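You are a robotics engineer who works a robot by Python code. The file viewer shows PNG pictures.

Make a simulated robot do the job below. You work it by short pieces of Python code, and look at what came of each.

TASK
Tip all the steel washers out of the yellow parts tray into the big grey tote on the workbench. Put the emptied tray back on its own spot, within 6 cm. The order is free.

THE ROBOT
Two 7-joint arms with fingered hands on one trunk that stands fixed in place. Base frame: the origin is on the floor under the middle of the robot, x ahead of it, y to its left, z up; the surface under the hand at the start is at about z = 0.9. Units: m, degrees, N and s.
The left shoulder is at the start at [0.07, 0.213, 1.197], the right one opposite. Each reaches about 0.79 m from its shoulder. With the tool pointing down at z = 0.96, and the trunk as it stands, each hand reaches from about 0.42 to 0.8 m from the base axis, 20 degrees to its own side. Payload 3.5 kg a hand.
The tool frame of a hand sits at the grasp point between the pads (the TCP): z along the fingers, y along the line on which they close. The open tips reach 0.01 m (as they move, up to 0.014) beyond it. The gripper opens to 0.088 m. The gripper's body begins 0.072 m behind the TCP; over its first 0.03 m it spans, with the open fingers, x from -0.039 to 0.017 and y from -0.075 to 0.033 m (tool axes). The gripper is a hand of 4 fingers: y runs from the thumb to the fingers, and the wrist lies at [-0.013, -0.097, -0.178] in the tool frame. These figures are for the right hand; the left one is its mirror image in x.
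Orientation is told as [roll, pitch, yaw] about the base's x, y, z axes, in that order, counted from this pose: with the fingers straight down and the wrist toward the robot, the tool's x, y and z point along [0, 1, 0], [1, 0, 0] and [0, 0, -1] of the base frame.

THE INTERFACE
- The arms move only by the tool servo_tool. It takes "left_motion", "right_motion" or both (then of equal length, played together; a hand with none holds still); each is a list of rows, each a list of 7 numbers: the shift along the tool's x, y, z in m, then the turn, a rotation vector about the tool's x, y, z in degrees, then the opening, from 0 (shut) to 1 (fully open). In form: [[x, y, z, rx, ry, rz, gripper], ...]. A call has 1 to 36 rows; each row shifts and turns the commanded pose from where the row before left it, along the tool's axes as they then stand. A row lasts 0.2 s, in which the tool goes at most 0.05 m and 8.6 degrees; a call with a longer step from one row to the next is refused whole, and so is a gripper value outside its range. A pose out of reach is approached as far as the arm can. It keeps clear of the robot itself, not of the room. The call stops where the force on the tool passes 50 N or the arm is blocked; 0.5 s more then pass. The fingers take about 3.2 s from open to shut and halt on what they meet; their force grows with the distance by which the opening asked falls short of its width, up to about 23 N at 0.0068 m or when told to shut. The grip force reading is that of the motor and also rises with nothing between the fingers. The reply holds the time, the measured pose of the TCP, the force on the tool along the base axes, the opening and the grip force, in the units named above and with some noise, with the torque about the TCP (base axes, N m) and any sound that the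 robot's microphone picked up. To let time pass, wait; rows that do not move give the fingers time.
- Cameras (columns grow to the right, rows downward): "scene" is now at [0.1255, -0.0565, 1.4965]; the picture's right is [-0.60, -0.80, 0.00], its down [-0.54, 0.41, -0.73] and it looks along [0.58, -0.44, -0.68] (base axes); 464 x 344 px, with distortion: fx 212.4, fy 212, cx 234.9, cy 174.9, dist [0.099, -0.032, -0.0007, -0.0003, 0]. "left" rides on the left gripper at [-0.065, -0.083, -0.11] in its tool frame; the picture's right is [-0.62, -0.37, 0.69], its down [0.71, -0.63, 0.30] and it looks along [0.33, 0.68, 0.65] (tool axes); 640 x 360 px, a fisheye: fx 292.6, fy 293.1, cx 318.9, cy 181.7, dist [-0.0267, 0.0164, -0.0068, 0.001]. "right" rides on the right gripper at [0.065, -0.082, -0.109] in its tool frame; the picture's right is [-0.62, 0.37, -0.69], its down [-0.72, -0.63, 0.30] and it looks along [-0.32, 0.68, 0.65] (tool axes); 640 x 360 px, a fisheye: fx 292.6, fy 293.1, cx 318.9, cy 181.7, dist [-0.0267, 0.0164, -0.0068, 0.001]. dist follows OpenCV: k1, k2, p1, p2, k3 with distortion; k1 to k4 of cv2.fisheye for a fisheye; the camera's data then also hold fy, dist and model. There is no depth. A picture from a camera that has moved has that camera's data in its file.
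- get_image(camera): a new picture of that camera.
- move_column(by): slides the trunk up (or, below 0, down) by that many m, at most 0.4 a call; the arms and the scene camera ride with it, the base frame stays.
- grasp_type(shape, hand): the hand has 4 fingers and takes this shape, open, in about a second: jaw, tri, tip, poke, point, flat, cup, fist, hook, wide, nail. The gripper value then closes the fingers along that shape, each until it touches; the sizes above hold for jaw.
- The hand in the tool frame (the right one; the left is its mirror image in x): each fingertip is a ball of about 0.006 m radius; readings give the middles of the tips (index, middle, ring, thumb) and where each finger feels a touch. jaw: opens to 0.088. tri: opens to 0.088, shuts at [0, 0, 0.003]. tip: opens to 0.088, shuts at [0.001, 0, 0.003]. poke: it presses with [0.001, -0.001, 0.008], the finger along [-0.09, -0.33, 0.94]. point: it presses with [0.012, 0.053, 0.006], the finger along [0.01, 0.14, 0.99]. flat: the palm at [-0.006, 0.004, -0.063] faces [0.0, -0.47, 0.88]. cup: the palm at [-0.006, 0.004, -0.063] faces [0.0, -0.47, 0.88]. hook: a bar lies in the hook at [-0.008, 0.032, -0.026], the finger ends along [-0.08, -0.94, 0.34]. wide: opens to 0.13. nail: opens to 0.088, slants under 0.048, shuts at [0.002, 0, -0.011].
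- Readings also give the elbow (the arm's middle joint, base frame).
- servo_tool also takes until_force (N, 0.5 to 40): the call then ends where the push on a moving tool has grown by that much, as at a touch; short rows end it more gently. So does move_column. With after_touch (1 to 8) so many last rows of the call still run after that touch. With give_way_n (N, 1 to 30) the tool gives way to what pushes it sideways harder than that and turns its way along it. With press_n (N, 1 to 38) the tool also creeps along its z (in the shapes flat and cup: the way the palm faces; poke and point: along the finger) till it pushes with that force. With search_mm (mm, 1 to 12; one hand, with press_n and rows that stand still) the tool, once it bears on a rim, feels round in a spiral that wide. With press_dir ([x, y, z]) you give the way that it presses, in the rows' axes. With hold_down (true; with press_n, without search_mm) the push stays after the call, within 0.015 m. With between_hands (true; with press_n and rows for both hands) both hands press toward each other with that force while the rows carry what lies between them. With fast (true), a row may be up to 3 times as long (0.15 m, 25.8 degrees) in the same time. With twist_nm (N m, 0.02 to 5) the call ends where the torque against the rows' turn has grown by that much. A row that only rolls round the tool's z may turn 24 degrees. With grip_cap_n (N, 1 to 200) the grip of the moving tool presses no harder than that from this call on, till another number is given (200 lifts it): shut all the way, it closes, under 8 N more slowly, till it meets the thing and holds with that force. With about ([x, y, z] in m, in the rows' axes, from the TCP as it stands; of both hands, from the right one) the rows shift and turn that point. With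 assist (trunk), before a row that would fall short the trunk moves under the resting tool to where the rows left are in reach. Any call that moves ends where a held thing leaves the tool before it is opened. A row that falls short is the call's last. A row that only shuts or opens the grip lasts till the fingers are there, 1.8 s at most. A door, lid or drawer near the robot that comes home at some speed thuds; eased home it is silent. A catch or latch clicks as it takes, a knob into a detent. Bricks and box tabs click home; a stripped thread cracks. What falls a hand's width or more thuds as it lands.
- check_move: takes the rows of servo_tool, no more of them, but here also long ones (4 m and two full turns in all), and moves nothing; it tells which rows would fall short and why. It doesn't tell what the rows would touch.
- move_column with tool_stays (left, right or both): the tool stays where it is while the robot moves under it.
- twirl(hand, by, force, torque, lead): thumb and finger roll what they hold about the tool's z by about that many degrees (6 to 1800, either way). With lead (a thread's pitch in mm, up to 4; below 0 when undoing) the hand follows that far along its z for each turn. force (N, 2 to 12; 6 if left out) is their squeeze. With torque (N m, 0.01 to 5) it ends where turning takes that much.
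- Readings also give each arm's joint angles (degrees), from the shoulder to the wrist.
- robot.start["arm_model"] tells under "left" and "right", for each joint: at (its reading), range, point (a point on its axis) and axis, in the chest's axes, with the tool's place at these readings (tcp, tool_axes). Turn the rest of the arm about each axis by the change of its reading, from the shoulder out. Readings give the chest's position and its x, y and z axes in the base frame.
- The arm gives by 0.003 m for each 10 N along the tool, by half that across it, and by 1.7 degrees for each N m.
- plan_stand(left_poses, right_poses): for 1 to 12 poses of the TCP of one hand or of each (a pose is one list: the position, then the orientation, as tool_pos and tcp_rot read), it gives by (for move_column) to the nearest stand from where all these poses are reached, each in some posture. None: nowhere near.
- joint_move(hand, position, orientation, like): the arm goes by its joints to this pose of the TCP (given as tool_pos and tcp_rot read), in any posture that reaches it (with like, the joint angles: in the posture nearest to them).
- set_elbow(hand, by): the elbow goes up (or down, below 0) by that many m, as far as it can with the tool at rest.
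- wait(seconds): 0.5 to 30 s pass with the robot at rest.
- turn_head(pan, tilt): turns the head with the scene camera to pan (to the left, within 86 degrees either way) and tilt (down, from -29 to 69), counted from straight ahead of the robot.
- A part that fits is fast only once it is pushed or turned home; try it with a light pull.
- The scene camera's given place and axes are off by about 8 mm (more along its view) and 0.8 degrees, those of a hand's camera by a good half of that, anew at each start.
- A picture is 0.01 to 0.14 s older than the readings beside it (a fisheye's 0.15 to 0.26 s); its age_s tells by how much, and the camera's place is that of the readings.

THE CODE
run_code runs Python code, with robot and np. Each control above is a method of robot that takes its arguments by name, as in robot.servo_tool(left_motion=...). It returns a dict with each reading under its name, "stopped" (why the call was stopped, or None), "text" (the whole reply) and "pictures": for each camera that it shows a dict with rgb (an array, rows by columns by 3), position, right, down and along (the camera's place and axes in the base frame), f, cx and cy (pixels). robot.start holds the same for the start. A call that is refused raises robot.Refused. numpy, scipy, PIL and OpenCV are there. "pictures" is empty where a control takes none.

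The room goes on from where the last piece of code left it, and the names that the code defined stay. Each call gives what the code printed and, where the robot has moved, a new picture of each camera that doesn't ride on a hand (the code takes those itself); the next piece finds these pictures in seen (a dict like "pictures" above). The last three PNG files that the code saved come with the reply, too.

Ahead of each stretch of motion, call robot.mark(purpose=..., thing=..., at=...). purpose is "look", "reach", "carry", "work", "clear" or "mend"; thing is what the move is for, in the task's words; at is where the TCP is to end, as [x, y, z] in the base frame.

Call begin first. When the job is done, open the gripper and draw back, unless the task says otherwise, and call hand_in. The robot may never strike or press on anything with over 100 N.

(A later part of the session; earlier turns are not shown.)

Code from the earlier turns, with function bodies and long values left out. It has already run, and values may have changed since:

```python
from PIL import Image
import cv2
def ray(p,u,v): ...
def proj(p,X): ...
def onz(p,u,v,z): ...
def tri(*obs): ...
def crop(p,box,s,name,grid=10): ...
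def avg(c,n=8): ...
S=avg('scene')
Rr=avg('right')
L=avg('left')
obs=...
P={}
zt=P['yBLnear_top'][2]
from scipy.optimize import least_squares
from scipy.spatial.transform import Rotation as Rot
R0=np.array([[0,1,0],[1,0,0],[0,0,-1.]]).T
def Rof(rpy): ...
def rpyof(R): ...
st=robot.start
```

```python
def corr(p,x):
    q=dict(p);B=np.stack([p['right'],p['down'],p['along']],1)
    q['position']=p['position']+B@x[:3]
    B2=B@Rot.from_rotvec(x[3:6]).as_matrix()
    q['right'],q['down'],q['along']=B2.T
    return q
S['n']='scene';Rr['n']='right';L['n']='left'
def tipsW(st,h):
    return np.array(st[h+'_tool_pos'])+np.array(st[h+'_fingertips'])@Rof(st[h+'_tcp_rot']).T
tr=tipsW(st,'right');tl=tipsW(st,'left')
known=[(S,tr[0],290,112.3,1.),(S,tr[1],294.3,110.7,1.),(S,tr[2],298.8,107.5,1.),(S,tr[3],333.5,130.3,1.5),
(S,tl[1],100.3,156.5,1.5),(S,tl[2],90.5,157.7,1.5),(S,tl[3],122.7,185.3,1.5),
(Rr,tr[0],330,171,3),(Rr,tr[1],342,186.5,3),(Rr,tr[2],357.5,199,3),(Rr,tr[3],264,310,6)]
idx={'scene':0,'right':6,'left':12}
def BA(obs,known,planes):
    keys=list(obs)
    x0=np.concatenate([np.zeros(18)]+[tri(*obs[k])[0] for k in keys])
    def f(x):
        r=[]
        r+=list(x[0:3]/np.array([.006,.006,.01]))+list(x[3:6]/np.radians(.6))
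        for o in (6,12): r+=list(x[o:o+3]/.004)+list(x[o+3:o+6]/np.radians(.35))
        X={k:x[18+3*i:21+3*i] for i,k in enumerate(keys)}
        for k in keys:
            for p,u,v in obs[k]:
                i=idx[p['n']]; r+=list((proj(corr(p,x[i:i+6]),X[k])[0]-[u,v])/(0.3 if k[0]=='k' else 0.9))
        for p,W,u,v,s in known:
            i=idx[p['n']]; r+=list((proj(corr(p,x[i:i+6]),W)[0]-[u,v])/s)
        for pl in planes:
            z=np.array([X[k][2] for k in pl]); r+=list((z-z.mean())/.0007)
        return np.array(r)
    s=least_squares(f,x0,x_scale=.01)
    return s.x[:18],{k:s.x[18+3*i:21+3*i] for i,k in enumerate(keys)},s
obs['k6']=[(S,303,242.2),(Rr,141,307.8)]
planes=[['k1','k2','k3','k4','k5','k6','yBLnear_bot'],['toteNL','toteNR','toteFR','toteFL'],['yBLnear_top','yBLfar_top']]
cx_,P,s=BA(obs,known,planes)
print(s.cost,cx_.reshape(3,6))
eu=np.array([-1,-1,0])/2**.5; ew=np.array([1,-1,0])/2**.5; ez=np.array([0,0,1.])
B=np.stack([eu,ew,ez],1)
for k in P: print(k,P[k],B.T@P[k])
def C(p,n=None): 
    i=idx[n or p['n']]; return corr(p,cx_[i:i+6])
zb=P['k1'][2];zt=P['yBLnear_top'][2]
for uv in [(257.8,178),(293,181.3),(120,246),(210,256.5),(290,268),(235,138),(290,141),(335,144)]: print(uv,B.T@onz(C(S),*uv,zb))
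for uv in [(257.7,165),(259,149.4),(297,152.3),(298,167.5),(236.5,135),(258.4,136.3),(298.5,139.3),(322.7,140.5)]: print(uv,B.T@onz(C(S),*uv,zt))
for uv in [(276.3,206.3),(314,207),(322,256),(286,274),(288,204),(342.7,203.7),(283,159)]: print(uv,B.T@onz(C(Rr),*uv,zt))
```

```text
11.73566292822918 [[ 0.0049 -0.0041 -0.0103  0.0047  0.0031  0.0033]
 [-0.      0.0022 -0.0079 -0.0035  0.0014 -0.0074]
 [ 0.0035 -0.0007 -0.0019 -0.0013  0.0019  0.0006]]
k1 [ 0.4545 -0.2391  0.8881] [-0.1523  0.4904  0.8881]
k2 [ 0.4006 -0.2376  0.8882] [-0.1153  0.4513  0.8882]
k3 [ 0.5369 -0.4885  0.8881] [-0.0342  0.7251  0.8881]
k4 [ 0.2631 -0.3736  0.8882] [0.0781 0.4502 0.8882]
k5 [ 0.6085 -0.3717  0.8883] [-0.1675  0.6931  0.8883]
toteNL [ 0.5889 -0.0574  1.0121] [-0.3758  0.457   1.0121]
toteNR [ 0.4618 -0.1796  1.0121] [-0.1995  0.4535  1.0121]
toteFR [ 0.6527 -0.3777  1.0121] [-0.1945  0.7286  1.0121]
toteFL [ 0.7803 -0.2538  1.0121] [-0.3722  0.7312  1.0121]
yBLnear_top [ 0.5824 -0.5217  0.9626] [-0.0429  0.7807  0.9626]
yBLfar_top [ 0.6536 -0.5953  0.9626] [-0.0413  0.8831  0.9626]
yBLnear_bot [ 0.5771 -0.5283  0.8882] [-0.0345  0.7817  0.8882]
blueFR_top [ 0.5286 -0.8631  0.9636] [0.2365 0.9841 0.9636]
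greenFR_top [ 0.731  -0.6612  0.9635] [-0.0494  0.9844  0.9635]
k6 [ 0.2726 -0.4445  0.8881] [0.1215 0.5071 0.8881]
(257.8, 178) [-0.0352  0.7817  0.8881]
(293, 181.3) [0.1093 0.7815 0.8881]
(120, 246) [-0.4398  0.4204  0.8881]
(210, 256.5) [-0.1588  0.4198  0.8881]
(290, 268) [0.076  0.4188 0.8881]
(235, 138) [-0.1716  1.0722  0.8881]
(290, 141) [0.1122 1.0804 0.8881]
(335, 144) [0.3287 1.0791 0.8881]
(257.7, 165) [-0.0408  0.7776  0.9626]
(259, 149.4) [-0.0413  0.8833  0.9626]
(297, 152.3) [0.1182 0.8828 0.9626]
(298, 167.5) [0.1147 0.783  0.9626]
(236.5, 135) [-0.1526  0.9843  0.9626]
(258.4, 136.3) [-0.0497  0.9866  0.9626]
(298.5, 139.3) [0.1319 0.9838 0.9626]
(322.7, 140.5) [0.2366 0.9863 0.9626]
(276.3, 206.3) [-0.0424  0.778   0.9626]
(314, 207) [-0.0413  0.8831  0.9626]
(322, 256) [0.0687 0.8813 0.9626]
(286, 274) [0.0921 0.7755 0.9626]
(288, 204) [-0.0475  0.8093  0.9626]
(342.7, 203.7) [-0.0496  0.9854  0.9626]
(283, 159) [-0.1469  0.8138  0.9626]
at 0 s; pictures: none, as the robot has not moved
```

```python
def onw(p,u,v,w):
    o,d=ray(p,u,v); return o+d*(w-o@ew)/(d@ew)
for uv in [(257.7,165), (297.5,167), (300.5,169.5),(300,174), (298.5,177.5), (293,181.3), (257.8,178)]: print(uv,B.T@onw(C(S),*uv,.781))
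print('green front',B.T@tri((C(S),232,166),(C(Rr),271,165.5),(C(L),532.5,29))[0], B.T@tri((C(S),255,168),(C(L),576,22))[0])
print('blue front',B.T@tri((C(S),325,174),(C(Rr),298,336))[0])
print('tube top',B.T@tri((C(S),184,117),(C(Rr),330,62))[0])
def FK(q,h='right',chest=None):
    m=robot.start['arm_model'][h]
    pts=np.array(m['point']);ax=np.array(m['axis']);ax=ax/np.linalg.norm(ax,axis=1)[:,None]
    R=np.eye(3);t=np.zeros(3);out=[]
    for i in range(7):
        out.append(R@pts[i]+t)
        Ri=Rot.from_rotvec(ax[i]*np.radians(q[i]-m['at'][i])).as_matrix()
        t=t+R@(pts[i]-Ri@pts[i]);R=R@Ri
    c=np.array(robot.start['chest position']) if chest is None else chest
    A=np.array(robot.start['chest axes']).T
    return c+A@(R@np.array(m['tcp'])+t),A@R@np.array(m['tool_axes']).T,c+np.array(out)@A.T
q0=np.array(st['right_joint angles']);print(FK(q0))
rng=np.array(robot.start['arm_model']['right']['range'])
def IK(p,R,qs,wq=1e-4):
    def f(q):
        a,b,_=FK(q); return np.concatenate([(a-p),.2*Rot.from_matrix(b@R.T).as_rotvec(),wq*np.radians(q-qs)])
    s=least_squares(f,np.clip(qs,rng[:,0]+1.1,rng[:,1]-1.1),bounds=(rng[:,0]+1,rng[:,1]-1))
    return s.x,np.linalg.norm(s.fun[:6])
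def rot(ax,deg): return Rot.from_rotvec(np.array(ax)*np.radians(deg)).as_matrix()
Rg0=Rof([0,0,-45])
def rows_between(p0,Ra,poses,grip):
    rows=[]
    for i,(p,R) in enumerate(poses):
        g=grip[i] if hasattr(grip,'__len__') else grip
        rows.append([float(x) for x in list(Ra.T@(p-p0))+list(Rot.from_matrix(Ra.T@R).as_rotvec(degrees=True))+[g]]);p0,Ra=p,R
    return rows
p0=np.array(st['right_tool_pos']);Ra=Rof(st['right_tcp_rot'])
for lean in (0,-15,-30,-45):
    Rg=rot(ew,lean)@Rg0
    G=B@[.035,.831,.945]
    poses=[(G+[0,0,.08],Rg),(G,Rg),(G+[0,0,.15],Rg),(B@[-.29,.62,1.12],Rg)]+[(B@[-.27,.62,1.10],rot(ew,a)@Rg) for a in (30,60,90,110,130)]
    print(lean,B.T@Rg[:,2],robot.check_move(right_motion=rows_between(p0,Ra,poses,1))['text'])
```

```text
(257.7, 165) [-0.0408  0.781   0.9598]
(297.5, 167) [0.1119 0.781  0.9666]
(300.5, 169.5) [0.1254 0.781  0.9553]
(300, 174) [0.1283 0.781  0.9318]
(298.5, 177.5) [0.1264 0.781  0.9124]
(293, 181.3) [0.1092 0.781  0.8886]
(257.8, 178) [-0.0352  0.781   0.8888]
green front [-0.1507  0.8193  0.9107] [-0.0509  0.816   0.9126]
blue front [0.2351 0.8176 0.9111]
tube top [-0.3532  0.8838  1.0912]
(array([ 0.3354, -0.4113,  1.2985]), array([[-0.0008,  1.    ,  0.0019],
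       [ 1.    ,  0.0008, -0.0017],
       [-0.0017,  0.0019, -1.    ]]), array([[ 0.0699, -0.1436,  1.1975],
       [ 0.0699, -0.2111,  1.1975],
       [ 0.0855, -0.199 ,  1.2838],
       [ 0.1274, -0.1992,  1.4881],
       [ 0.1678, -0.419 ,  1.492 ],
       [ 0.2382, -0.4237,  1.4762],
       [ 0.2715, -0.4237,  1.4324]]))
0 [ 0.  0. -1.] right hand would fall short: row 4 (row 4: the arm would meet the robot's body; short by 0.106 m and 0.0 degrees; another posture of the arm reaches the last pose; with assist the robot looks for a place from which the rows are in reach)
right fingertips at the last pose, as now bent (base frame): [[0.662, -0.282, 1.105], [0.669, -0.276, 1.095], [0.674, -0.271, 1.082], [0.594, -0.21, 1.1]]
-15 [ 0.2588 -0.     -0.9659] right hand would fall short: row 4, 5 (row 4: the arm would meet the robot's body; short by 0.119 m and 0.0 degrees; another posture of the arm reaches the last pose; with assist the robot looks for a place from which the rows are in reach)
right fingertips at the last pose, as now bent (base frame): [[0.663, -0.281, 1.105], [0.668, -0.277, 1.093], [0.671, -0.275, 1.079], [0.594, -0.21, 1.1]]
-30 [ 0.5    0.    -0.866] right hand would fall short: row 4, 5, 6, 7, 8, 9 (row 4: the arm would meet the robot's body; short by 0.111 m and 0.0 degrees; another posture of the arm reaches the last pose; with assist the robot looks for a place from which the rows are in reach)
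right fingertips at the last pose, as now bent (base frame): [[0.664, -0.28, 1.105], [0.667, -0.278, 1.092], [0.667, -0.279, 1.077], [0.594, -0.21, 1.1]]
-45 [ 0.7071  0.     -0.7071] right hand would fall short: row 4, 5, 6, 7, 8, 9 (row 4: the arm is stretched; short by 0.029 m and 0.0 degrees; another posture of the arm reaches the last pose; with assist the robot looks for a place from which the rows are in reach)
right fingertips at the last pose, as now bent (base frame): [[0.665, -0.279, 1.105], [0.665, -0.28, 1.091], [0.662, -0.283, 1.077], [0.594, -0.21, 1.1]]
at 0 s; pictures: scene
```

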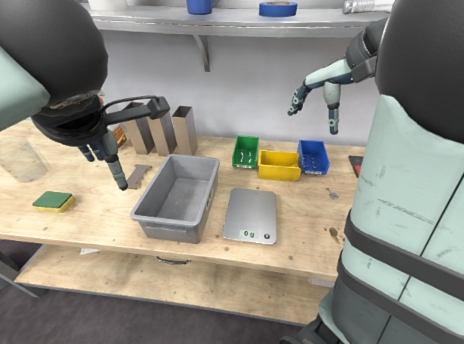

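```python
G=B@[.035,.831,.94]
robot.mark(purpose='reach',thing='yellow parts tray',at=[float(x) for x in G])
r=robot.grasp_type(shape='wide',hand='right');print(r['text'])
S2=avg('scene');S2['n']='scene';R2=avg('right');R2['n']='right'
def sideview(p,st,x,name=None):
    T=np.array(st['right_tool_pos']);R=Rof(st['right_tcp_rot'])
    ys=np.arange(-.1,.1,.00025);zs=np.arange(-.12,.02,.00025)
    Y,Z=np.meshgrid(ys,zs);X=np.stack([np.full(Y.size,x),Y.ravel(),Z.ravel()],1)@R.T+T
    uv=proj(C(p),X).astype(np.float32)
    im=cv2.remap(p['rgb'],uv[:,0].reshape(Y.shape),uv[:,1].reshape(Y.shape),cv2.INTER_CUBIC)
    for y in (-.0515,0,.0515): cv2.line(im,(int((y+.1)/.00025),0),(int((y+.1)/.00025),im.shape[0]),(255,0,0),1)
    for z in np.arange(-.1,.011,.01): cv2.line(im,(0,int((z+.12)/.00025)),(im.shape[1] if abs(z)<1e-6 else 20,int((z+.12)/.00025)),(255,0,0),1)
    return im
Image.fromarray(np.vstack([np.hstack([sideview(S,st,.005),sideview(Rr,st,.005)]),np.hstack([sideview(S2,r,.005),sideview(R2,r,.005)])])).save('a.png')
```

```text
time: 0.9
left_tool_pos: [0.4641, -0.0629, 1.2648]
left_tcp_rot: [0.1, 0.1, 0.0]
left_wrist_force: [-0.5, -0.3, -0.4]
left_wrist_torque: [-0.01, -0.02, -0.02]
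left_finger_gap: 0.0878
left_grasp_force: 0.0
left_shape: jaw
left_fingertips: [[-0.0045, 0.0496, 0.0019], [0.0089, 0.0497, 0.0029], [0.0233, 0.05, -0.0002], [-0.0004, -0.0496, 0.0012]]
left_joint angles: [151.1, -6.5, 73.5, 74.5, 77.9, -28.1, -9.5]
left_elbow: [0.218, 0.1521, 1.4446]
right_tool_pos: [0.3376, -0.4154, 1.2973]
right_tcp_rot: [0.1, 0.1, 0.0]
right_wrist_force: [0.3, -0.5, 0.1]
right_wrist_torque: [0.01, -0.01, 0.0]
right_finger_gap: 0.126
right_grasp_force: 0.0
right_shape: wide
right_fingertips: [[0.0049, 0.0688, -0.0097], [-0.0086, 0.0702, -0.0101], [-0.0229, 0.07, -0.0131], [-0.0007, -0.0701, -0.0122]]
right_joint angles: [169.8, -7.7, -79.9, 102.2, -76.3, -40.5, -5.7]
right_elbow: [0.1269, -0.203, 1.4893]
trunk travel left (down, up): [-0.76, 0.08]
chest position: [0.0023, 0.0002, 1.1973]
chest axes: [[1.0, -0.0001, -0.0021], [0.0001, 1.0, 0.0013], [0.0021, -0.0013, 1.0]]
head pan, tilt: [-37.0, 42.9]
at 1 s; pictures: scene, a.png
```

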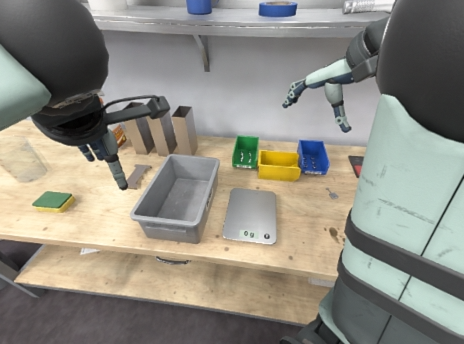

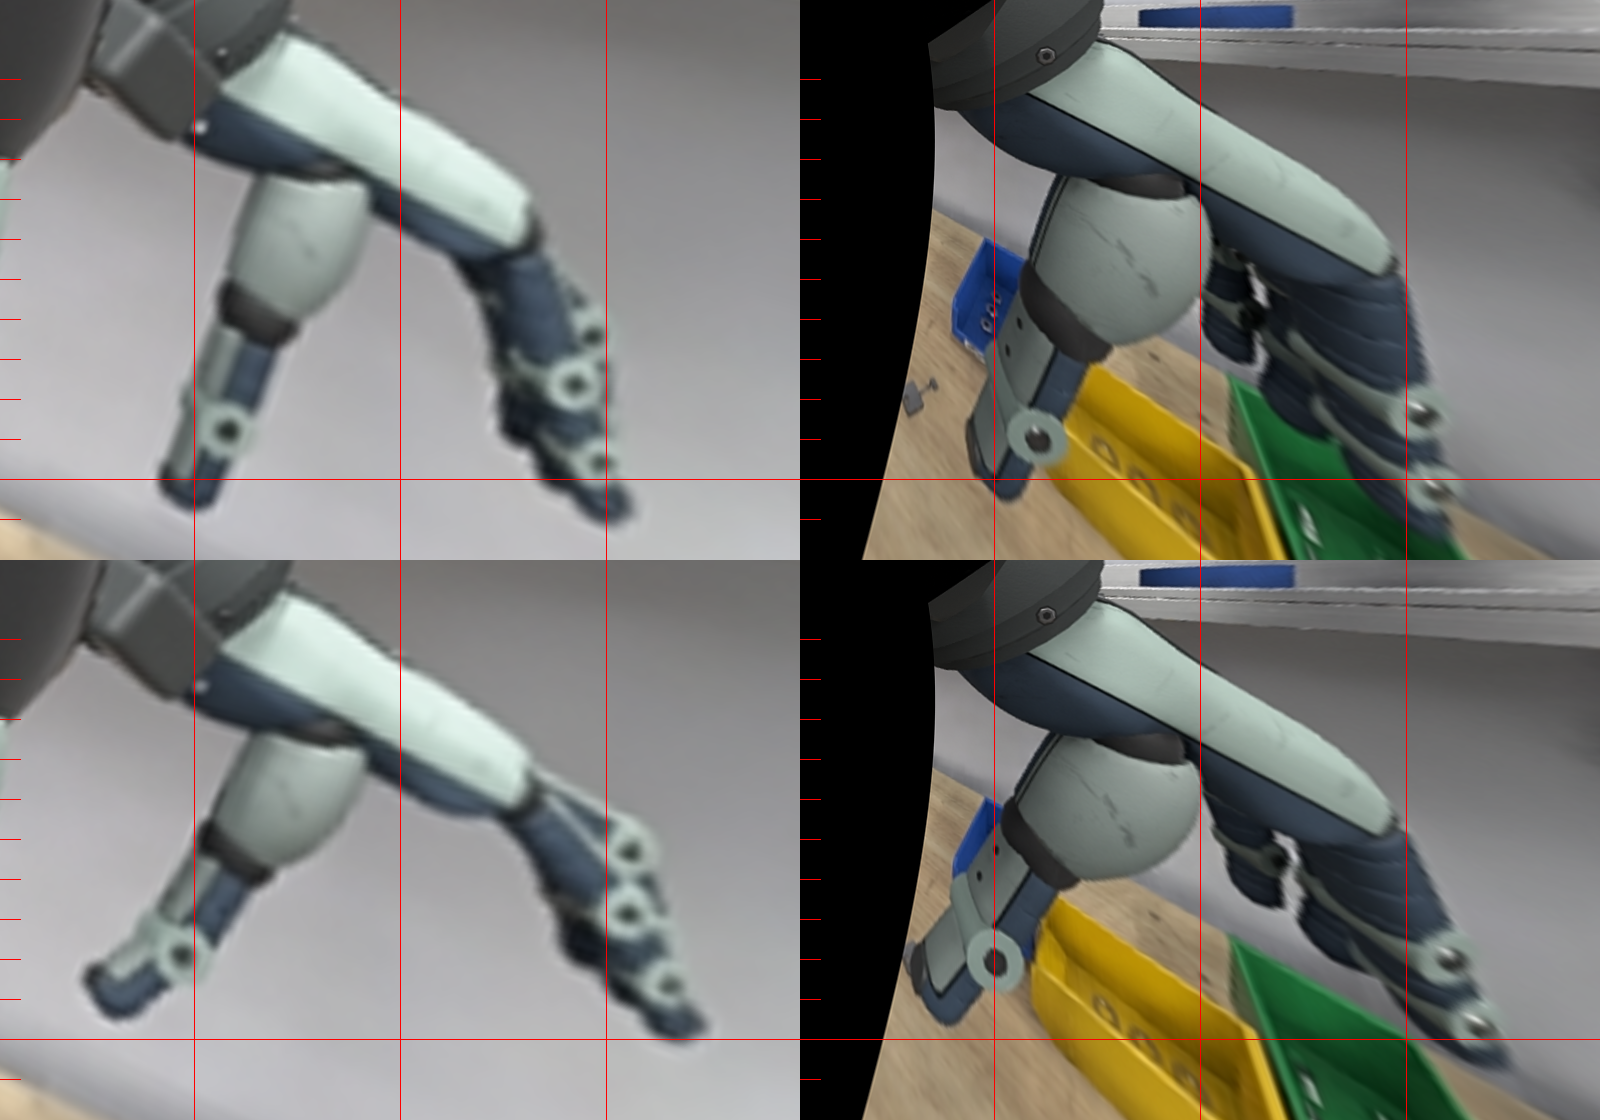

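```python
cur=r
def pose(r): return np.array(r['right_tool_pos']),Rof(r['right_tcp_rot'])
T0=B@[.042,.831,.888]
def grasp(lean,pitch,u=.036,w=.782,z=.9265): return B@[u,w,z],rot(ew,-lean)@rot(eu,pitch)@Rg0
LIP=np.array([.086,0,.028])
def tray_from_lip(lip,yaw,tilt,side=0):
    Rt=rot(ez,yaw)@rot(eu,-side)@rot(ew,tilt)@B
    return np.array(lip)-Rt@LIP,Rt
def tool_from_tray(tp,tR): return tp+tR@gp_t,tR@gR_t
def seg(a,b,r,n=6): return [(a+(b-a)*t,r) for t in np.linspace(0,1,n)]
def handsph(p,R,m=1):
    f=lambda x,y,z:p+R@np.array([m*x,y,z])
    return seg(f(-.01,.02,-.06),f(-.012,-.045,-.105),.03)+seg(f(-.013,-.06,-.125),f(-.013,-.097,-.178),.048)+[(f(.065,-.085,-.112),.025)]
pl=np.array(cur['left_tool_pos']);Rl=Rof(cur['left_tcp_rot']);Jl=FK(cur['left_joint angles'],'left')[2]
LS=handsph(pl,Rl,-1)+seg(pl+Rl@[.01,.05,0],pl+Rl@[.01,.03,-.06],.02)+seg(pl+Rl@[0,-.05,0],pl+Rl@[0,-.02,-.07],.012)+seg(Jl[5],Jl[4],.05)+seg(Jl[4],Jl[3],.055)
def dist(A,Bs): return min(np.linalg.norm(a-b)-ra-rb for a,ra in A for b,rb in Bs)
cs=[P[k] for k in ('toteNL','toteNR','toteFR','toteFL')];cc=np.mean(cs,0)
RIM=sum([seg(cs[i],cs[(i+1)%4],.0,25)+seg(cs[i]+.02*(cs[i]-cc)/.165,cs[(i+1)%4]+.02*(cs[(i+1)%4]-cc)/.165,0,25) for i in range(4)],[])
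RP=np.array([a for a,_ in RIM])
def boxd(tp,tR,pts):
    q=(pts-tp)@tR; d=np.abs(q-[.001,0,.0375])-[.086,.054,.0375]
    return (np.linalg.norm(np.maximum(d,0),axis=1)+np.minimum(d.max(1),0)).min()
def lipmargin(tp,tR):
    m=[]
    for s in (-.048,.048):
        x=B.T@(tp+tR@(LIP+[0,s,0])); m+= [x[0]+.374,-.197-x[0],x[1]-.455,.73-x[1]]
    return min(m)
p0,Ra=pose(cur)
for lean,yaw in ((25,45),(25,60),(20,70),(30,60)):
    G,Rg=grasp(lean,10); gp_t=B.T@(G-T0); gR_t=B.T@Rg
    keys=[(T0+[0,0,.17],B),(T0,B),(T0+[0,0,.1],B),tray_from_lip(B@[-.08,.75,1.085],yaw*.6,6),tray_from_lip(B@[-.25,.67,1.065],yaw,22),tray_from_lip(B@[-.28,.635,1.045],yaw,45),tray_from_lip(B@[-.29,.61,1.025],yaw,70),tray_from_lip(B@[-.295,.59,1.02],yaw,95),tray_from_lip(B@[-.30,.575,1.035],yaw,120)]
    poses=[tool_from_tray(*k) for k in keys]
    print('==',lean,yaw,robot.check_move(right_motion=rows_between(p0,Ra,poses,1))['text'].split('\n')[0])
    q=np.array([90,20,-60,60,-30,-40,0.])
    for k,(p,R) in zip(keys,poses):
        q,e=IK(p,R,q,1e-3);J=FK(q)[2];H=handsph(p,R)+seg(J[5],J[4],.05)+seg(J[4],J[3],.055)
        print(q.round(),round(e,3),'wrist',J[5].round(2),'elb',J[3].round(2),'left %.3f rim-hand %.3f rim-tray %.3f lip %.3f'%(dist(H,LS),dist(H,RIM),boxd(*k,RP),lipmargin(*k)))
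```

```text
== 25 45 right hand would fall short: row 4 (row 4: the arm would meet the robot's body; short by 0.086 m and 11.0 degrees; another posture of the arm reaches the last pose; with assist the robot looks for a place from which the rows are in reach)
[120.  -5. -63.  84. -17. -12.  25.] 0.0 wrist [ 0.48 -0.45  1.25] elb [ 0.33 -0.21  1.34] left 0.024 rim-hand 0.163 rim-tray 0.151 lip -0.325
[100.  -1. -53.  80.  -6.   1.  36.] 0.0 wrist [ 0.48 -0.45  1.08] elb [ 0.36 -0.23  1.23] left 0.096 rim-hand 0.099 rim-tray 0.152 lip -0.325
[113.  -4. -59.  85. -13.  -5.  29.] 0.0 wrist [ 0.48 -0.45  1.18] elb [ 0.35 -0.22  1.3 ] left 0.042 rim-hand 0.117 rim-tray 0.144 lip -0.325
[139. -22. -41. 105. -18.   1.  13.] 0.0 wrist [ 0.46 -0.3   1.26] elb [ 0.27 -0.12  1.39] left -0.008 rim-hand 0.129 rim-tray 0.054 lip -0.139
[145. -22. -28. 102. -29.   2.  14.] 0.0 wrist [ 0.48 -0.22  1.27] elb [ 0.25 -0.11  1.41] left -0.023 rim-hand 0.148 rim-tray 0.035 lip 0.019
[146.  -8. -25. 102. -39.   4.  17.] 0.0 wrist [ 0.47 -0.26  1.26] elb [ 0.26 -0.18  1.43] left 0.027 rim-hand 0.147 rim-tray 0.041 lip 0.049
[142.  11. -24. 100. -53.   5.  16.] 0.0 wrist [ 0.46 -0.33  1.22] elb [ 0.27 -0.28  1.41] left 0.104 rim-hand 0.117 rim-tray 0.027 lip 0.050
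[132.  29. -18.  95. -67.   4.  18.] 0.0 wrist [ 0.45 -0.38  1.15] elb [ 0.28 -0.36  1.35] left 0.177 rim-hand 0.082 rim-tray 0.023 lip 0.045
[116.  41.  -6.  85. -81.   3.  27.] 0.0 wrist [ 0.44 -0.41  1.08] elb [ 0.28 -0.41  1.27] left 0.237 rim-hand 0.052 rim-tray 0.033 lip 0.040
== 25 60 right hand would fall short: row 4 (row 4: the arm would meet the robot's body; short by 0.073 m and 12.0 degrees; another posture of the arm reaches the last pose; with assist the robot looks for a place from which the rows are in reach)
[120.  -5. -63.  84. -17. -12.  25.] 0.0 wrist [ 0.48 -0.45  1.25] elb [ 0.33 -0.21  1.34] left 0.024 rim-hand 0.163 rim-tray 0.151 lip -0.325
[100.  -1. -53.  80.  -6.   1.  36.] 0.0 wrist [ 0.48 -0.45  1.08] elb [ 0.36 -0.23  1.23] left 0.096 rim-hand 0.099 rim-tray 0.152 lip -0.325
[113.  -4. -59.  85. -13.  -5.  29.] 0.0 wrist [ 0.48 -0.45  1.18] elb [ 0.35 -0.22  1.3 ] left 0.042 rim-hand 0.117 rim-tray 0.144 lip -0.325
[138. -22. -50. 109. -32.   8.   3.] 0.0 wrist [ 0.43 -0.32  1.26] elb [ 0.27 -0.12  1.39] left 0.000 rim-hand 0.132 rim-tray 0.054 lip -0.145
[142. -18. -40. 103. -50.   6.  -3.] 0.0 wrist [ 0.46 -0.27  1.27] elb [ 0.26 -0.14  1.41] left 0.003 rim-hand 0.140 rim-tray 0.029 lip 0.011
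[140.  -4. -35.  94. -60.  -1.   6.] 0.0 wrist [ 0.48 -0.3   1.26] elb [ 0.28 -0.21  1.41] left 0.047 rim-hand 0.142 rim-tray 0.039 lip 0.041
[132.  15. -28.  82. -70.  -6.  16.] 0.0 wrist [ 0.49 -0.37  1.22] elb [ 0.3  -0.3   1.37] left 0.111 rim-hand 0.117 rim-tray 0.024 lip 0.042
[118.  32. -15.  66. -81. -11.  31.] 0.0 wrist [ 0.5  -0.42  1.15] elb [ 0.3  -0.37  1.29] left 0.191 rim-hand 0.083 rim-tray 0.021 lip 0.037
[ 95.  45.  20.  50. -83. -22.  48.] 0.0 wrist [ 0.5  -0.44  1.08] elb [ 0.29 -0.41  1.19] left 0.272 rim-hand 0.051 rim-tray 0.034 lip 0.032
== 20 70 every row is in reach
[123.  -3. -61.  85. -19. -10.  26.] 0.0 wrist [ 0.47 -0.46  1.25] elb [ 0.33 -0.22  1.35] left 0.032 rim-hand 0.173 rim-tray 0.151 lip -0.325
[103.   1. -52.  81.  -7.   4.  36.] 0.0 wrist [ 0.47 -0.46  1.08] elb [ 0.36 -0.24  1.24] left 0.094 rim-hand 0.103 rim-tray 0.152 lip -0.325
[115.  -2. -58.  86. -14.  -3.  29.] 0.0 wrist [ 0.47 -0.46  1.18] elb [ 0.34 -0.23  1.31] left 0.045 rim-hand 0.126 rim-tray 0.144 lip -0.325
[138. -16. -53. 110. -43.  10.  -6.] 0.0 wrist [ 0.42 -0.35  1.26] elb [ 0.28 -0.15  1.4 ] left 0.016 rim-hand 0.137 rim-tray 0.054 lip -0.149
[139.  -9. -43.  97. -63.   1. -13.] 0.0 wrist [ 0.46 -0.31  1.27] elb [ 0.28 -0.19  1.41] left 0.035 rim-hand 0.134 rim-tray 0.028 lip 0.008
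[135.   5. -35.  83. -71.  -8.   4.] 0.0 wrist [ 0.5  -0.34  1.26] elb [ 0.29 -0.26  1.39] left 0.074 rim-hand 0.137 rim-tray 0.038 lip 0.038
[122.  24. -20.  62. -79. -18.  24.] 0.0 wrist [ 0.52 -0.4   1.21] elb [ 0.31 -0.34  1.32] left 0.153 rim-hand 0.113 rim-tray 0.024 lip 0.039
[ 95.  43.  33.  42. -74. -48.  40.] 0.0 wrist [ 0.54 -0.44  1.14] elb [ 0.3  -0.4   1.19] left 0.258 rim-hand 0.078 rim-tray 0.021 lip 0.034
[ 68.  44.  90.  36. -54. -72.  39.] 0.0 wrist [ 0.55 -0.46  1.07] elb [ 0.29 -0.39  1.11] left 0.287 rim-hand 0.042 rim-tray 0.031 lip 0.029
== 30 60 right hand would fall short: row 4 (row 4: the arm would meet the robot's body; short by 0.098 m and 17.0 degrees; another posture of the arm reaches the last pose; with assist the robot looks for a place from which the rows are in reach)
[118.  -7. -64.  83. -15. -14.  24.] 0.0 wrist [ 0.49 -0.44  1.24] elb [ 0.34 -0.2   1.32] left 0.020 rim-hand 0.153 rim-tray 0.151 lip -0.325
[ 98.  -3. -55.  79.  -4.  -3.  36.] 0.0 wrist [ 0.49 -0.44  1.07] elb [ 0.37 -0.22  1.22] left 0.100 rim-hand 0.097 rim-tray 0.152 lip -0.325
[110.  -6. -60.  84. -11.  -7.  29.] 0.0 wrist [ 0.49 -0.44  1.17] elb [ 0.35 -0.21  1.29] left 0.042 rim-hand 0.108 rim-tray 0.144 lip -0.325
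[140. -22. -43. 110. -22.   8.   0.] 0.0 wrist [ 0.44 -0.3   1.25] elb [ 0.27 -0.12  1.4 ] left -0.004 rim-hand 0.130 rim-tray 0.054 lip -0.145
[145. -18. -33. 105. -41.   5.  -7.] 0.0 wrist [ 0.46 -0.25  1.27] elb [ 0.25 -0.14  1.42] left 0.001 rim-hand 0.141 rim-tray 0.029 lip 0.011
[144.  -3. -30.  97. -51.  -2.   1.] 0.0 wrist [ 0.48 -0.29  1.27] elb [ 0.27 -0.21  1.42] left 0.052 rim-hand 0.146 rim-tray 0.039 lip 0.041
[136.  16. -24.  86. -62. -10.  10.] 0.0 wrist [ 0.49 -0.36  1.23] elb [ 0.28 -0.3   1.38] left 0.119 rim-hand 0.122 rim-tray 0.024 lip 0.042
[123.  33. -12.  71. -73. -16.  24.] 0.0 wrist [ 0.5  -0.42  1.17] elb [ 0.29 -0.38  1.31] left 0.194 rim-hand 0.089 rim-tray 0.021 lip 0.037
[ 99.  44.  13.  52. -83. -21.  46.] 0.0 wrist [ 0.5  -0.45  1.1 ] elb [ 0.29 -0.41  1.21] left 0.261 rim-hand 0.057 rim-tray 0.034 lip 0.032
at 1 s; pictures: scene
```

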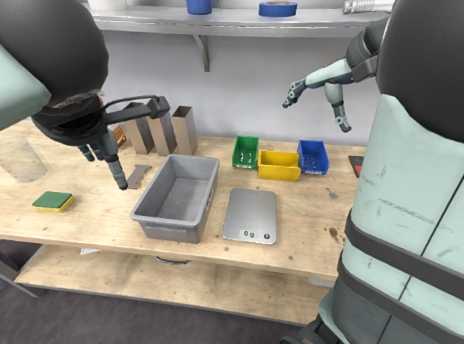

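```python
def keysfor(yaw):
    return [(T0+[0,0,.17],B),(T0,B),(T0+[0,0,.09],B),tray_from_lip(B@[.03,.78,1.06],yaw*.45,4),tray_from_lip(B@[-.10,.735,1.085],yaw*.8,10),tray_from_lip(B@[-.25,.665,1.068],yaw,22),tray_from_lip(B@[-.28,.635,1.045],yaw,45),tray_from_lip(B@[-.288,.61,1.025],yaw-5,70),tray_from_lip(B@[-.292,.59,1.025],yaw-12,95),tray_from_lip(B@[-.295,.58,1.04],yaw-20,120)]
for lean,pitch,yaw in ((15,10,55),(15,10,62),(20,10,62),(25,10,62),(15,14,62)):
    G,Rg=grasp(lean,pitch); gp_t=B.T@(G-T0); gR_t=B.T@Rg
    keys=keysfor(yaw)
    poses=[tool_from_tray(*k) for k in keys]
    print('==',lean,pitch,yaw,robot.check_move(right_motion=rows_between(p0,Ra,poses+poses[-2:0:-1],1))['text'].split('\n')[0])
    q=np.array([120,10,-60,80,-30,-20,0.])
    if (lean,pitch,yaw)==(15,10,62):
      for k,(p,R) in zip(keys,poses):
        q,e=IK(p,R,q,1e-3);J=FK(q)[2];H=handsph(p,R)+seg(J[5],J[4],.05)+seg(J[4],J[3],.055)
        print(q.round(),round(e,3),'wrist',J[5].round(2),'elb',J[3].round(2),'left %.3f rim-hand %.3f rim-tray %.3f lip %.3f'%(dist(H,LS),dist(H,RIM),boxd(*k,RP),lipmargin(*k)))
# shelf
print('bracket tip',B.T@tri((C(S),207.3,71),(C(Rr),418.5,89.5),(C(L),149.5,48))[0])
for w in (.85,.9): print(w,B.T@onw(C(S),280,27,w),B.T@onw(C(Rr),490,90,w))
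```

```text
== 15 10 55 every row is in reach
== 15 10 62 every row is in reach
[128.   1. -56.  86. -16.  -9.  23.] 0.0 wrist [ 0.46 -0.47  1.25] elb [ 0.31 -0.24  1.36] left 0.050 rim-hand 0.183 rim-tray 0.151 lip -0.325
[107.   6. -46.  83.  -6.   7.  32.] 0.0 wrist [ 0.46 -0.47  1.08] elb [ 0.35 -0.26  1.26] left 0.096 rim-hand 0.109 rim-tray 0.152 lip -0.325
[119.   3. -52.  87. -12.   0.  27.] 0.0 wrist [ 0.46 -0.47  1.17] elb [ 0.34 -0.25  1.32] left 0.058 rim-hand 0.130 rim-tray 0.144 lip -0.325
[137.  -4. -54. 108. -35.  11.  -4.] 0.0 wrist [ 0.39 -0.42  1.23] elb [ 0.28 -0.22  1.4 ] left 0.052 rim-hand 0.168 rim-tray 0.048 lip -0.249
[144.  -5. -49. 108. -49.   4. -15.] 0.0 wrist [ 0.41 -0.37  1.27] elb [ 0.26 -0.2   1.43] left 0.056 rim-hand 0.144 rim-tray 0.054 lip -0.134
[143.  -8. -36.  99. -54.   1.  -4.] 0.0 wrist [ 0.46 -0.3   1.27] elb [ 0.27 -0.19  1.42] left 0.039 rim-hand 0.138 rim-tray 0.032 lip 0.011
[138.   6. -30.  89. -63.  -6.   7.] 0.0 wrist [ 0.49 -0.33  1.25] elb [ 0.28 -0.26  1.4 ] left 0.083 rim-hand 0.135 rim-tray 0.039 lip 0.041
[131.  21. -23.  83. -70.  -6.  19.] 0.0 wrist [ 0.49 -0.38  1.2 ] elb [ 0.29 -0.33  1.36] left 0.139 rim-hand 0.106 rim-tray 0.026 lip 0.046
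[123.  34. -14.  84. -77.  -1.  26.] 0.0 wrist [ 0.46 -0.4   1.13] elb [ 0.29 -0.38  1.31] left 0.197 rim-hand 0.075 rim-tray 0.025 lip 0.045
[111.  45.   0.  87. -83.   6.  28.] 0.0 wrist [ 0.43 -0.4   1.06] elb [ 0.28 -0.42  1.25] left 0.256 rim-hand 0.046 rim-tray 0.030 lip 0.047
== 20 10 62 every row is in reach
== 25 10 62 every row is in reach
== 15 14 62 every row is in reach
bracket tip [-0.0201  0.3372  1.4107]
0.85 [-0.018   0.85    1.3941] [-0.1065  0.85    1.39  ]
0.9 [-0.0163  0.9     1.3863] [-0.1272  0.9     1.3875]
at 1 s; pictures: scene
```

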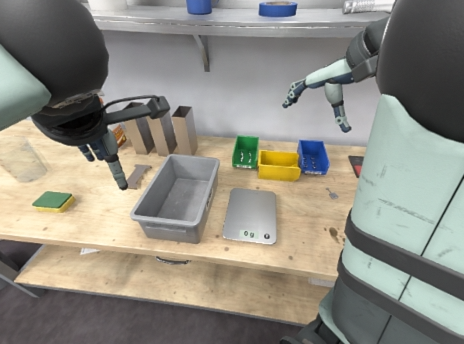

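```python
from scipy.interpolate import PchipInterpolator
def path(keys,v=.03,w=7.,ramp=3,vs=None):
    ps=np.array([k[0] for k in keys]);Rs=Rot.from_matrix(np.array([k[1] for k in keys]))
    Rm=Rs.mean();rv=(Rm.inv()*Rs).as_rotvec()
    d=np.maximum(np.linalg.norm(np.diff(ps,axis=0),axis=1)/(v if vs is None else np.array(vs)),np.degrees((Rs[:-1].inv()*Rs[1:]).magnitude())/np.array(w))
    s=np.concatenate([[0],np.cumsum(d)])
    f=PchipInterpolator(s,np.hstack([ps,rv]))
    n=int(np.ceil(s[-1]+ramp-1))
    sp=np.array([min(1,(i+1)/ramp,(n-i)/ramp) for i in range(n)]);t=np.cumsum(sp)/sp.sum()*s[-1]
    return [(x[:3],(Rm*Rot.from_rotvec(x[3:])).as_matrix()) for x in f(t)]
def brief(r):
    p,R=pose(r)
    print('stopped',r['stopped'],'t',r['time'],'bench',B.T@p,'rot',r['right_tcp_rot'])
    for l in r['text'].split('\n'):
        if not l.startswith(('left_','chest','head','time','right_tool','right_tcp')): print(' ',l)
def rowmax(rows):
    a=np.array(rows);return len(a),np.linalg.norm(a[:,:3],axis=1).max().round(4),np.linalg.norm(a[:,3:6],axis=1).max().round(2)
G,Rg=grasp(15,10)
p0,Ra=pose(cur)
A=G+[0,0,.17]
mid=(p0*.4+A*.6);mid[2]=1.215
Rmid=(Rot.from_matrix(Ra)*Rot.from_rotvec(Rot.from_matrix(Ra.T@Rg).as_rotvec()*.6)).as_matrix()
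ps=path([(p0,Ra),(mid,Rmid),(A,Rg)],v=.035)
rows=rows_between(p0,Ra,ps,np.linspace(1,.36,len(ps)+1)[1:]);print(rowmax(rows))
robot.mark(purpose='reach',thing='yellow parts tray',at=[float(x) for x in G])
cur=robot.servo_tool(right_motion=rows);brief(cur);cmd=ps[-1]
R3=avg('right');R3['n']='right';S3=avg('scene');S3['n']='scene';r3=cur
crop(R3,(120,60,440,360),4,'a.png',20)
```

```text
(12, np.float64(0.0335), np.float64(5.73))
stopped None t 3.8 bench [0.0361 0.78   1.0942] rot [-15.0, -9.7, -42.4]
  right_wrist_force: [0.9, -0.7, -0.1]
  right_wrist_torque: [0.0, 0.01, -0.04]
  right_finger_gap: 0.051
  right_grasp_force: 7.7
  right_shape: wide
  right_fingertips: [[0.005, 0.0304, 0.0038], [-0.009, 0.03, 0.0031], [-0.0231, 0.0309, -0.0002], [0.0, -0.0313, 0.0027]]
  right_joint angles: [122.7, -3.1, -65.6, 87.0, -25.8, -5.9, 29.8]
  right_elbow: [0.3253, -0.2215, 1.3458]
  right joints allow a turn about the tool's z of: [100.0, -70.0]
  trunk travel left (down, up): [-0.76, 0.08]
at 4 s; pictures: scene, a.png
```

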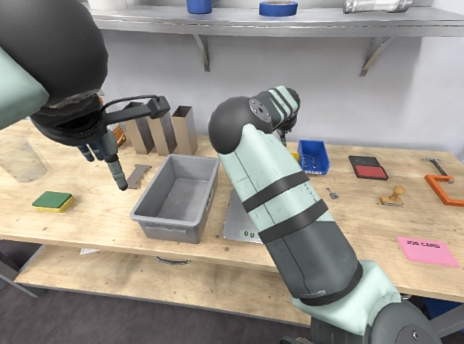

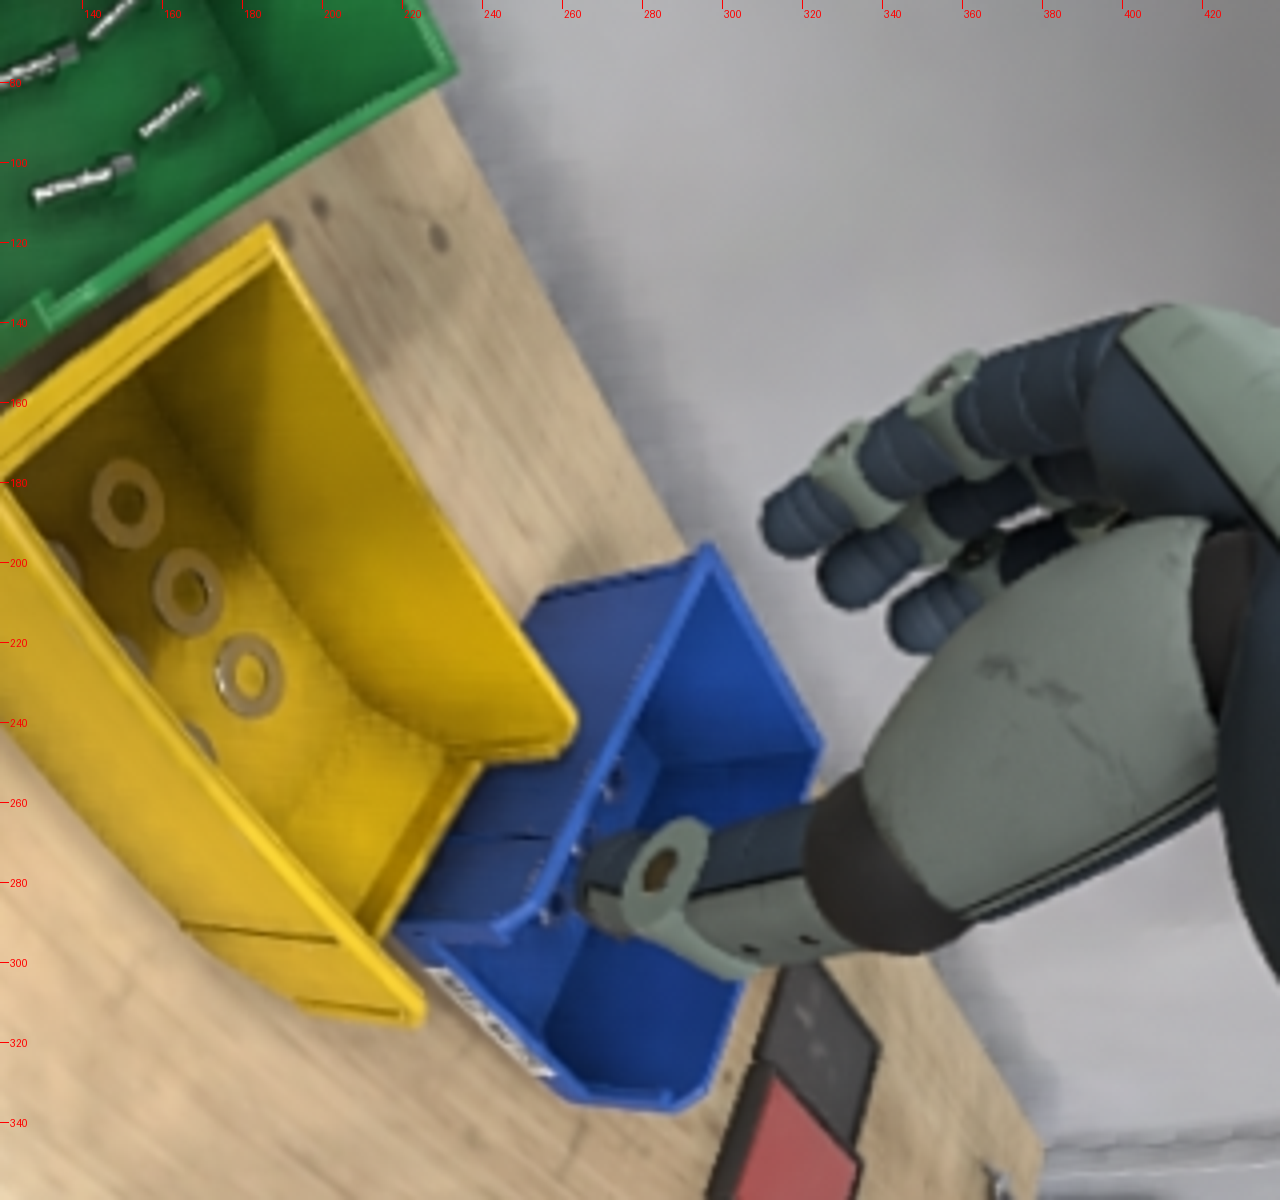

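```python
crop(R3,(20,60,280,330),5,'a.png',20)
for uv in [(186.5,114.5),(117,175),(160,236),(200,285),(220,307),(258,232),(233.5,77),(296,194.5),(325,245),(128,140),(245,290)]: print(uv,B.T@onz(C(R3),*uv,.9626))
for uv in [(151,185),(166,207),(181.5,228),(199,111),(229,118.5)]: print(uv,B.T@onz(C(R3),*uv,.89))
```

```text
(186.5, 114.5) [-0.0372  0.8842  0.9626]
(117, 175) [-0.0334  0.7832  0.9626]
(160, 236) [0.0271 0.7815 0.9626]
(200, 285) [0.0856 0.7789 0.9626]
(220, 307) [0.1176 0.7774 0.9626]
(258, 232) [0.1149 0.8801 0.9626]
(233.5, 77) [-0.0442  0.989   0.9626]
(296, 194.5) [0.142  0.9859 0.9626]
(325, 245) [0.2488 0.9861 0.9626]
(128, 140) [-0.0498  0.8099  0.9626]
(245, 290) [0.1366 0.8132 0.9626]
(151, 185) [0.0064 0.8494 0.89  ]
(166, 207) [0.0372 0.8486 0.89  ]
(181.5, 228) [0.0687 0.848  0.89  ]
(199, 111) [-0.0263  0.9812  0.89  ]
(229, 118.5) [0.0107 1.0321 0.89  ]
at 4 s; pictures: a.png
```

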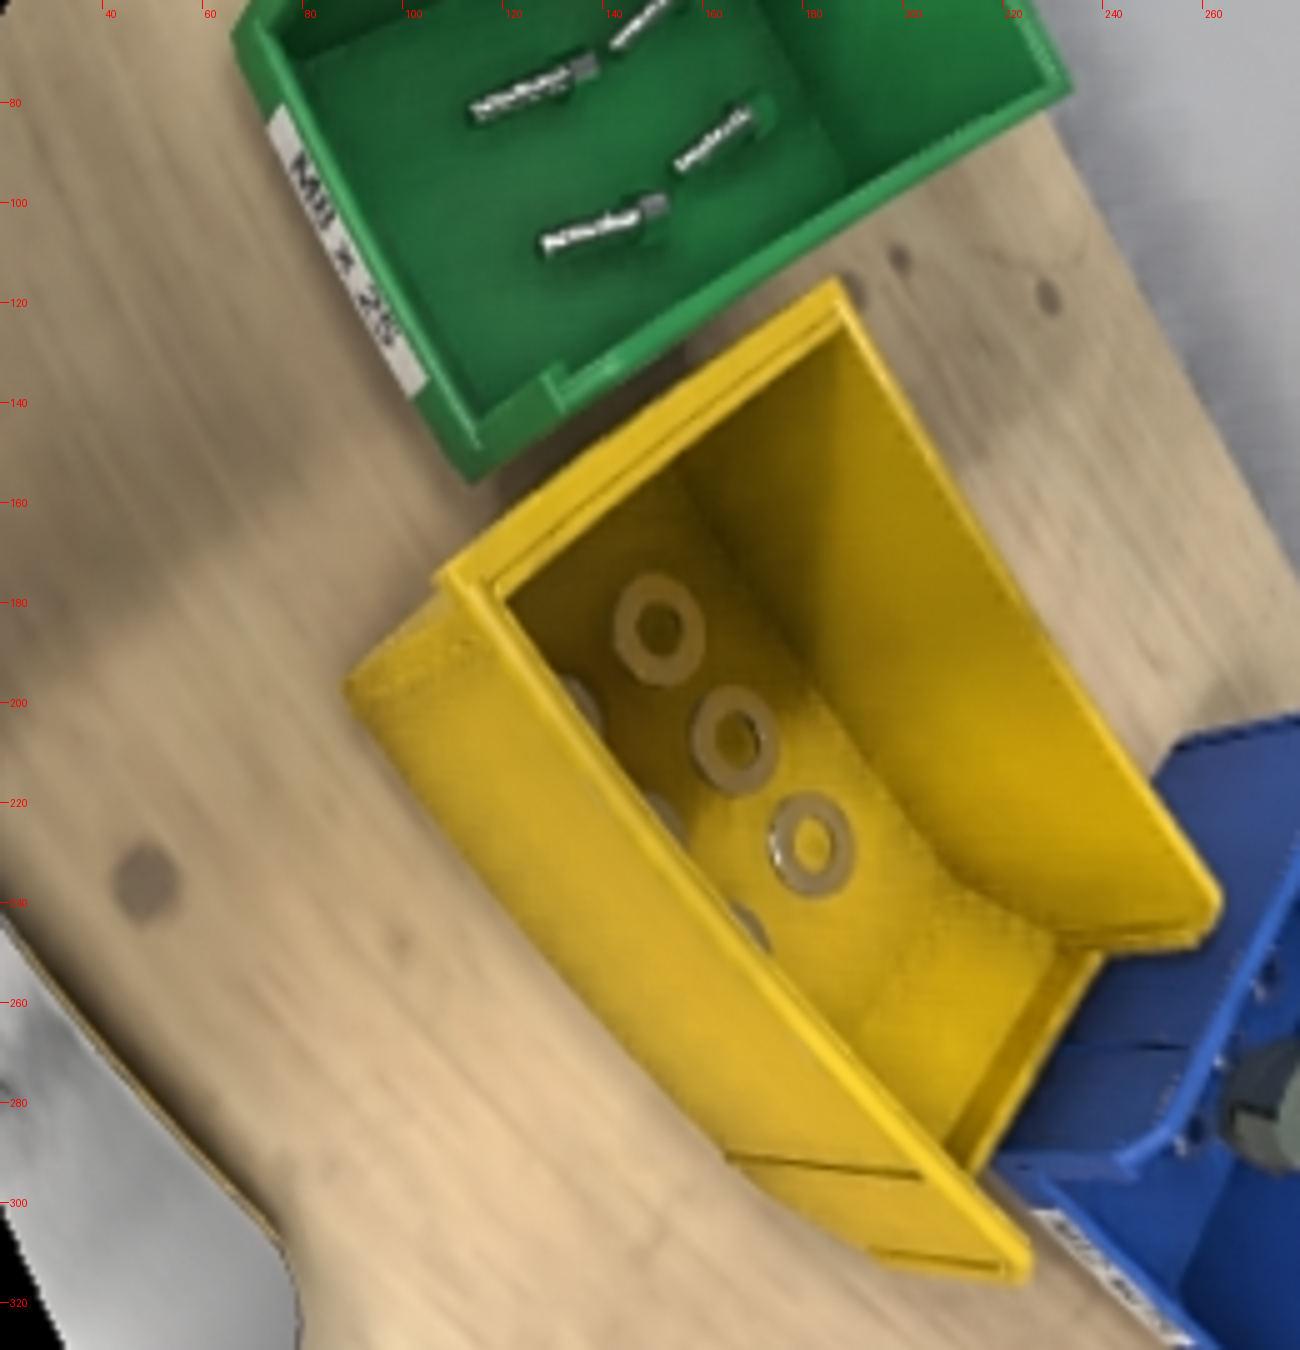

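```python
obs['k3'].append((R3,48.7,235.8))
obs['k7']=[(Rr,322,217.8),(R3,199.3,111.2),(S,268.5,144.8)]
obs['k8']=[(Rr,336.7,230.2),(R3,229,118.7)]
obs['k9']=[(Rr,251.7,237.8),(R3,99.5,247.6)]
obs['yBLnear_top'].append((R3,106,175))
obs['yBLfar_top'].append((R3,186.5,114.7))
obs['yBLnear_bot'].append((R3,87.7,196.7))
obs['greenFR_top'].append((R3,234,77.3))
obs['blueFR_top'].append((R3,325.3,245.3))
obs['blueFL_top']=[(S,298.5,139.3),(R3,296,194.5)]
planes[0]+=['k7','k8','k9']; planes[2]+=['greenFR_top','blueFR_top','blueFL_top']
t3=tipsW(r3,'right')
known2=known+[(R3,t3[0],319.5,189,3),(R3,t3[1],333.5,202,3),(R3,t3[2],350.5,214.5,3)]
cx_,P,s=BA(obs,known2,planes)
print(s.cost,cx_.reshape(3,6))
for k in P: print(k,B.T@P[k])
zt=P['yBLnear_top'][2];zb=P['k3'][2]
def top(p,z,u0=-.08,u1=.16,w0=.75,w1=.91,res=.0002,n=None):
    us=np.arange(u0,u1,res);ws=np.arange(w1,w0,-res);U,W=np.meshgrid(us,ws)
    uv=proj(C(p,n),np.stack([U.ravel(),W.ravel(),np.full(U.size,z)],1)@B.T).astype(np.float32)
    im=cv2.remap(p['rgb'],uv[:,0].reshape(U.shape),uv[:,1].reshape(U.shape),cv2.INTER_CUBIC)
    for u in np.arange(np.ceil(u0*50)/50,u1,.02):
        x=int((u-u0)/res);cv2.line(im,(x,0),(x,im.shape[0]),(255,0,0),1);cv2.putText(im,'%.2f'%u,(x+2,12),0,.4,(255,0,0))
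    for w in np.arange(np.ceil(w0*50)/50,w1,.02):
        y=int((w1-w)/res);cv2.line(im,(0,y),(im.shape[1],y),(255,0,0),1);cv2.putText(im,'%.2f'%w,(2,y-2),0,.4,(255,0,0))
    return im
Image.fromarray(top(R3,zt)).save('a.png')
```

```text
281.9101162436237 [[ 0.0201 -0.0162 -0.0094 -0.0182 -0.0238 -0.0014]
 [-0.004   0.0012 -0.0121 -0.0024  0.0032 -0.0051]
 [ 0.001   0.0027 -0.0034 -0.0041  0.0008  0.0024]]
k1 [-0.1539  0.4849  0.8894]
k2 [-0.1167  0.4458  0.8896]
k3 [-0.0363  0.719   0.8893]
k4 [0.0763 0.4454 0.8903]
k5 [-0.1696  0.6871  0.8894]
toteNL [-0.3785  0.452   1.0118]
toteNR [-0.2011  0.4488  1.012 ]
toteFR [-0.1967  0.7239  1.0118]
toteFL [-0.3752  0.7265  1.0118]
yBLnear_top [-0.0444  0.7672  0.9714]
yBLfar_top [-0.0423  0.8705  0.9715]
yBLnear_bot [-0.0363  0.7753  0.8898]
blueFR_top [0.2288 0.9665 0.9717]
greenFR_top [-0.0491  0.9706  0.9716]
k6 [0.1192 0.5021 0.8899]
k7 [-0.0293  0.9784  0.8905]
k8 [0.0058 1.0272 0.8901]
k9 [0.0069 0.7519 0.8899]
blueFL_top [0.1256 0.965  0.9718]
at 4 s; pictures: a.png
```

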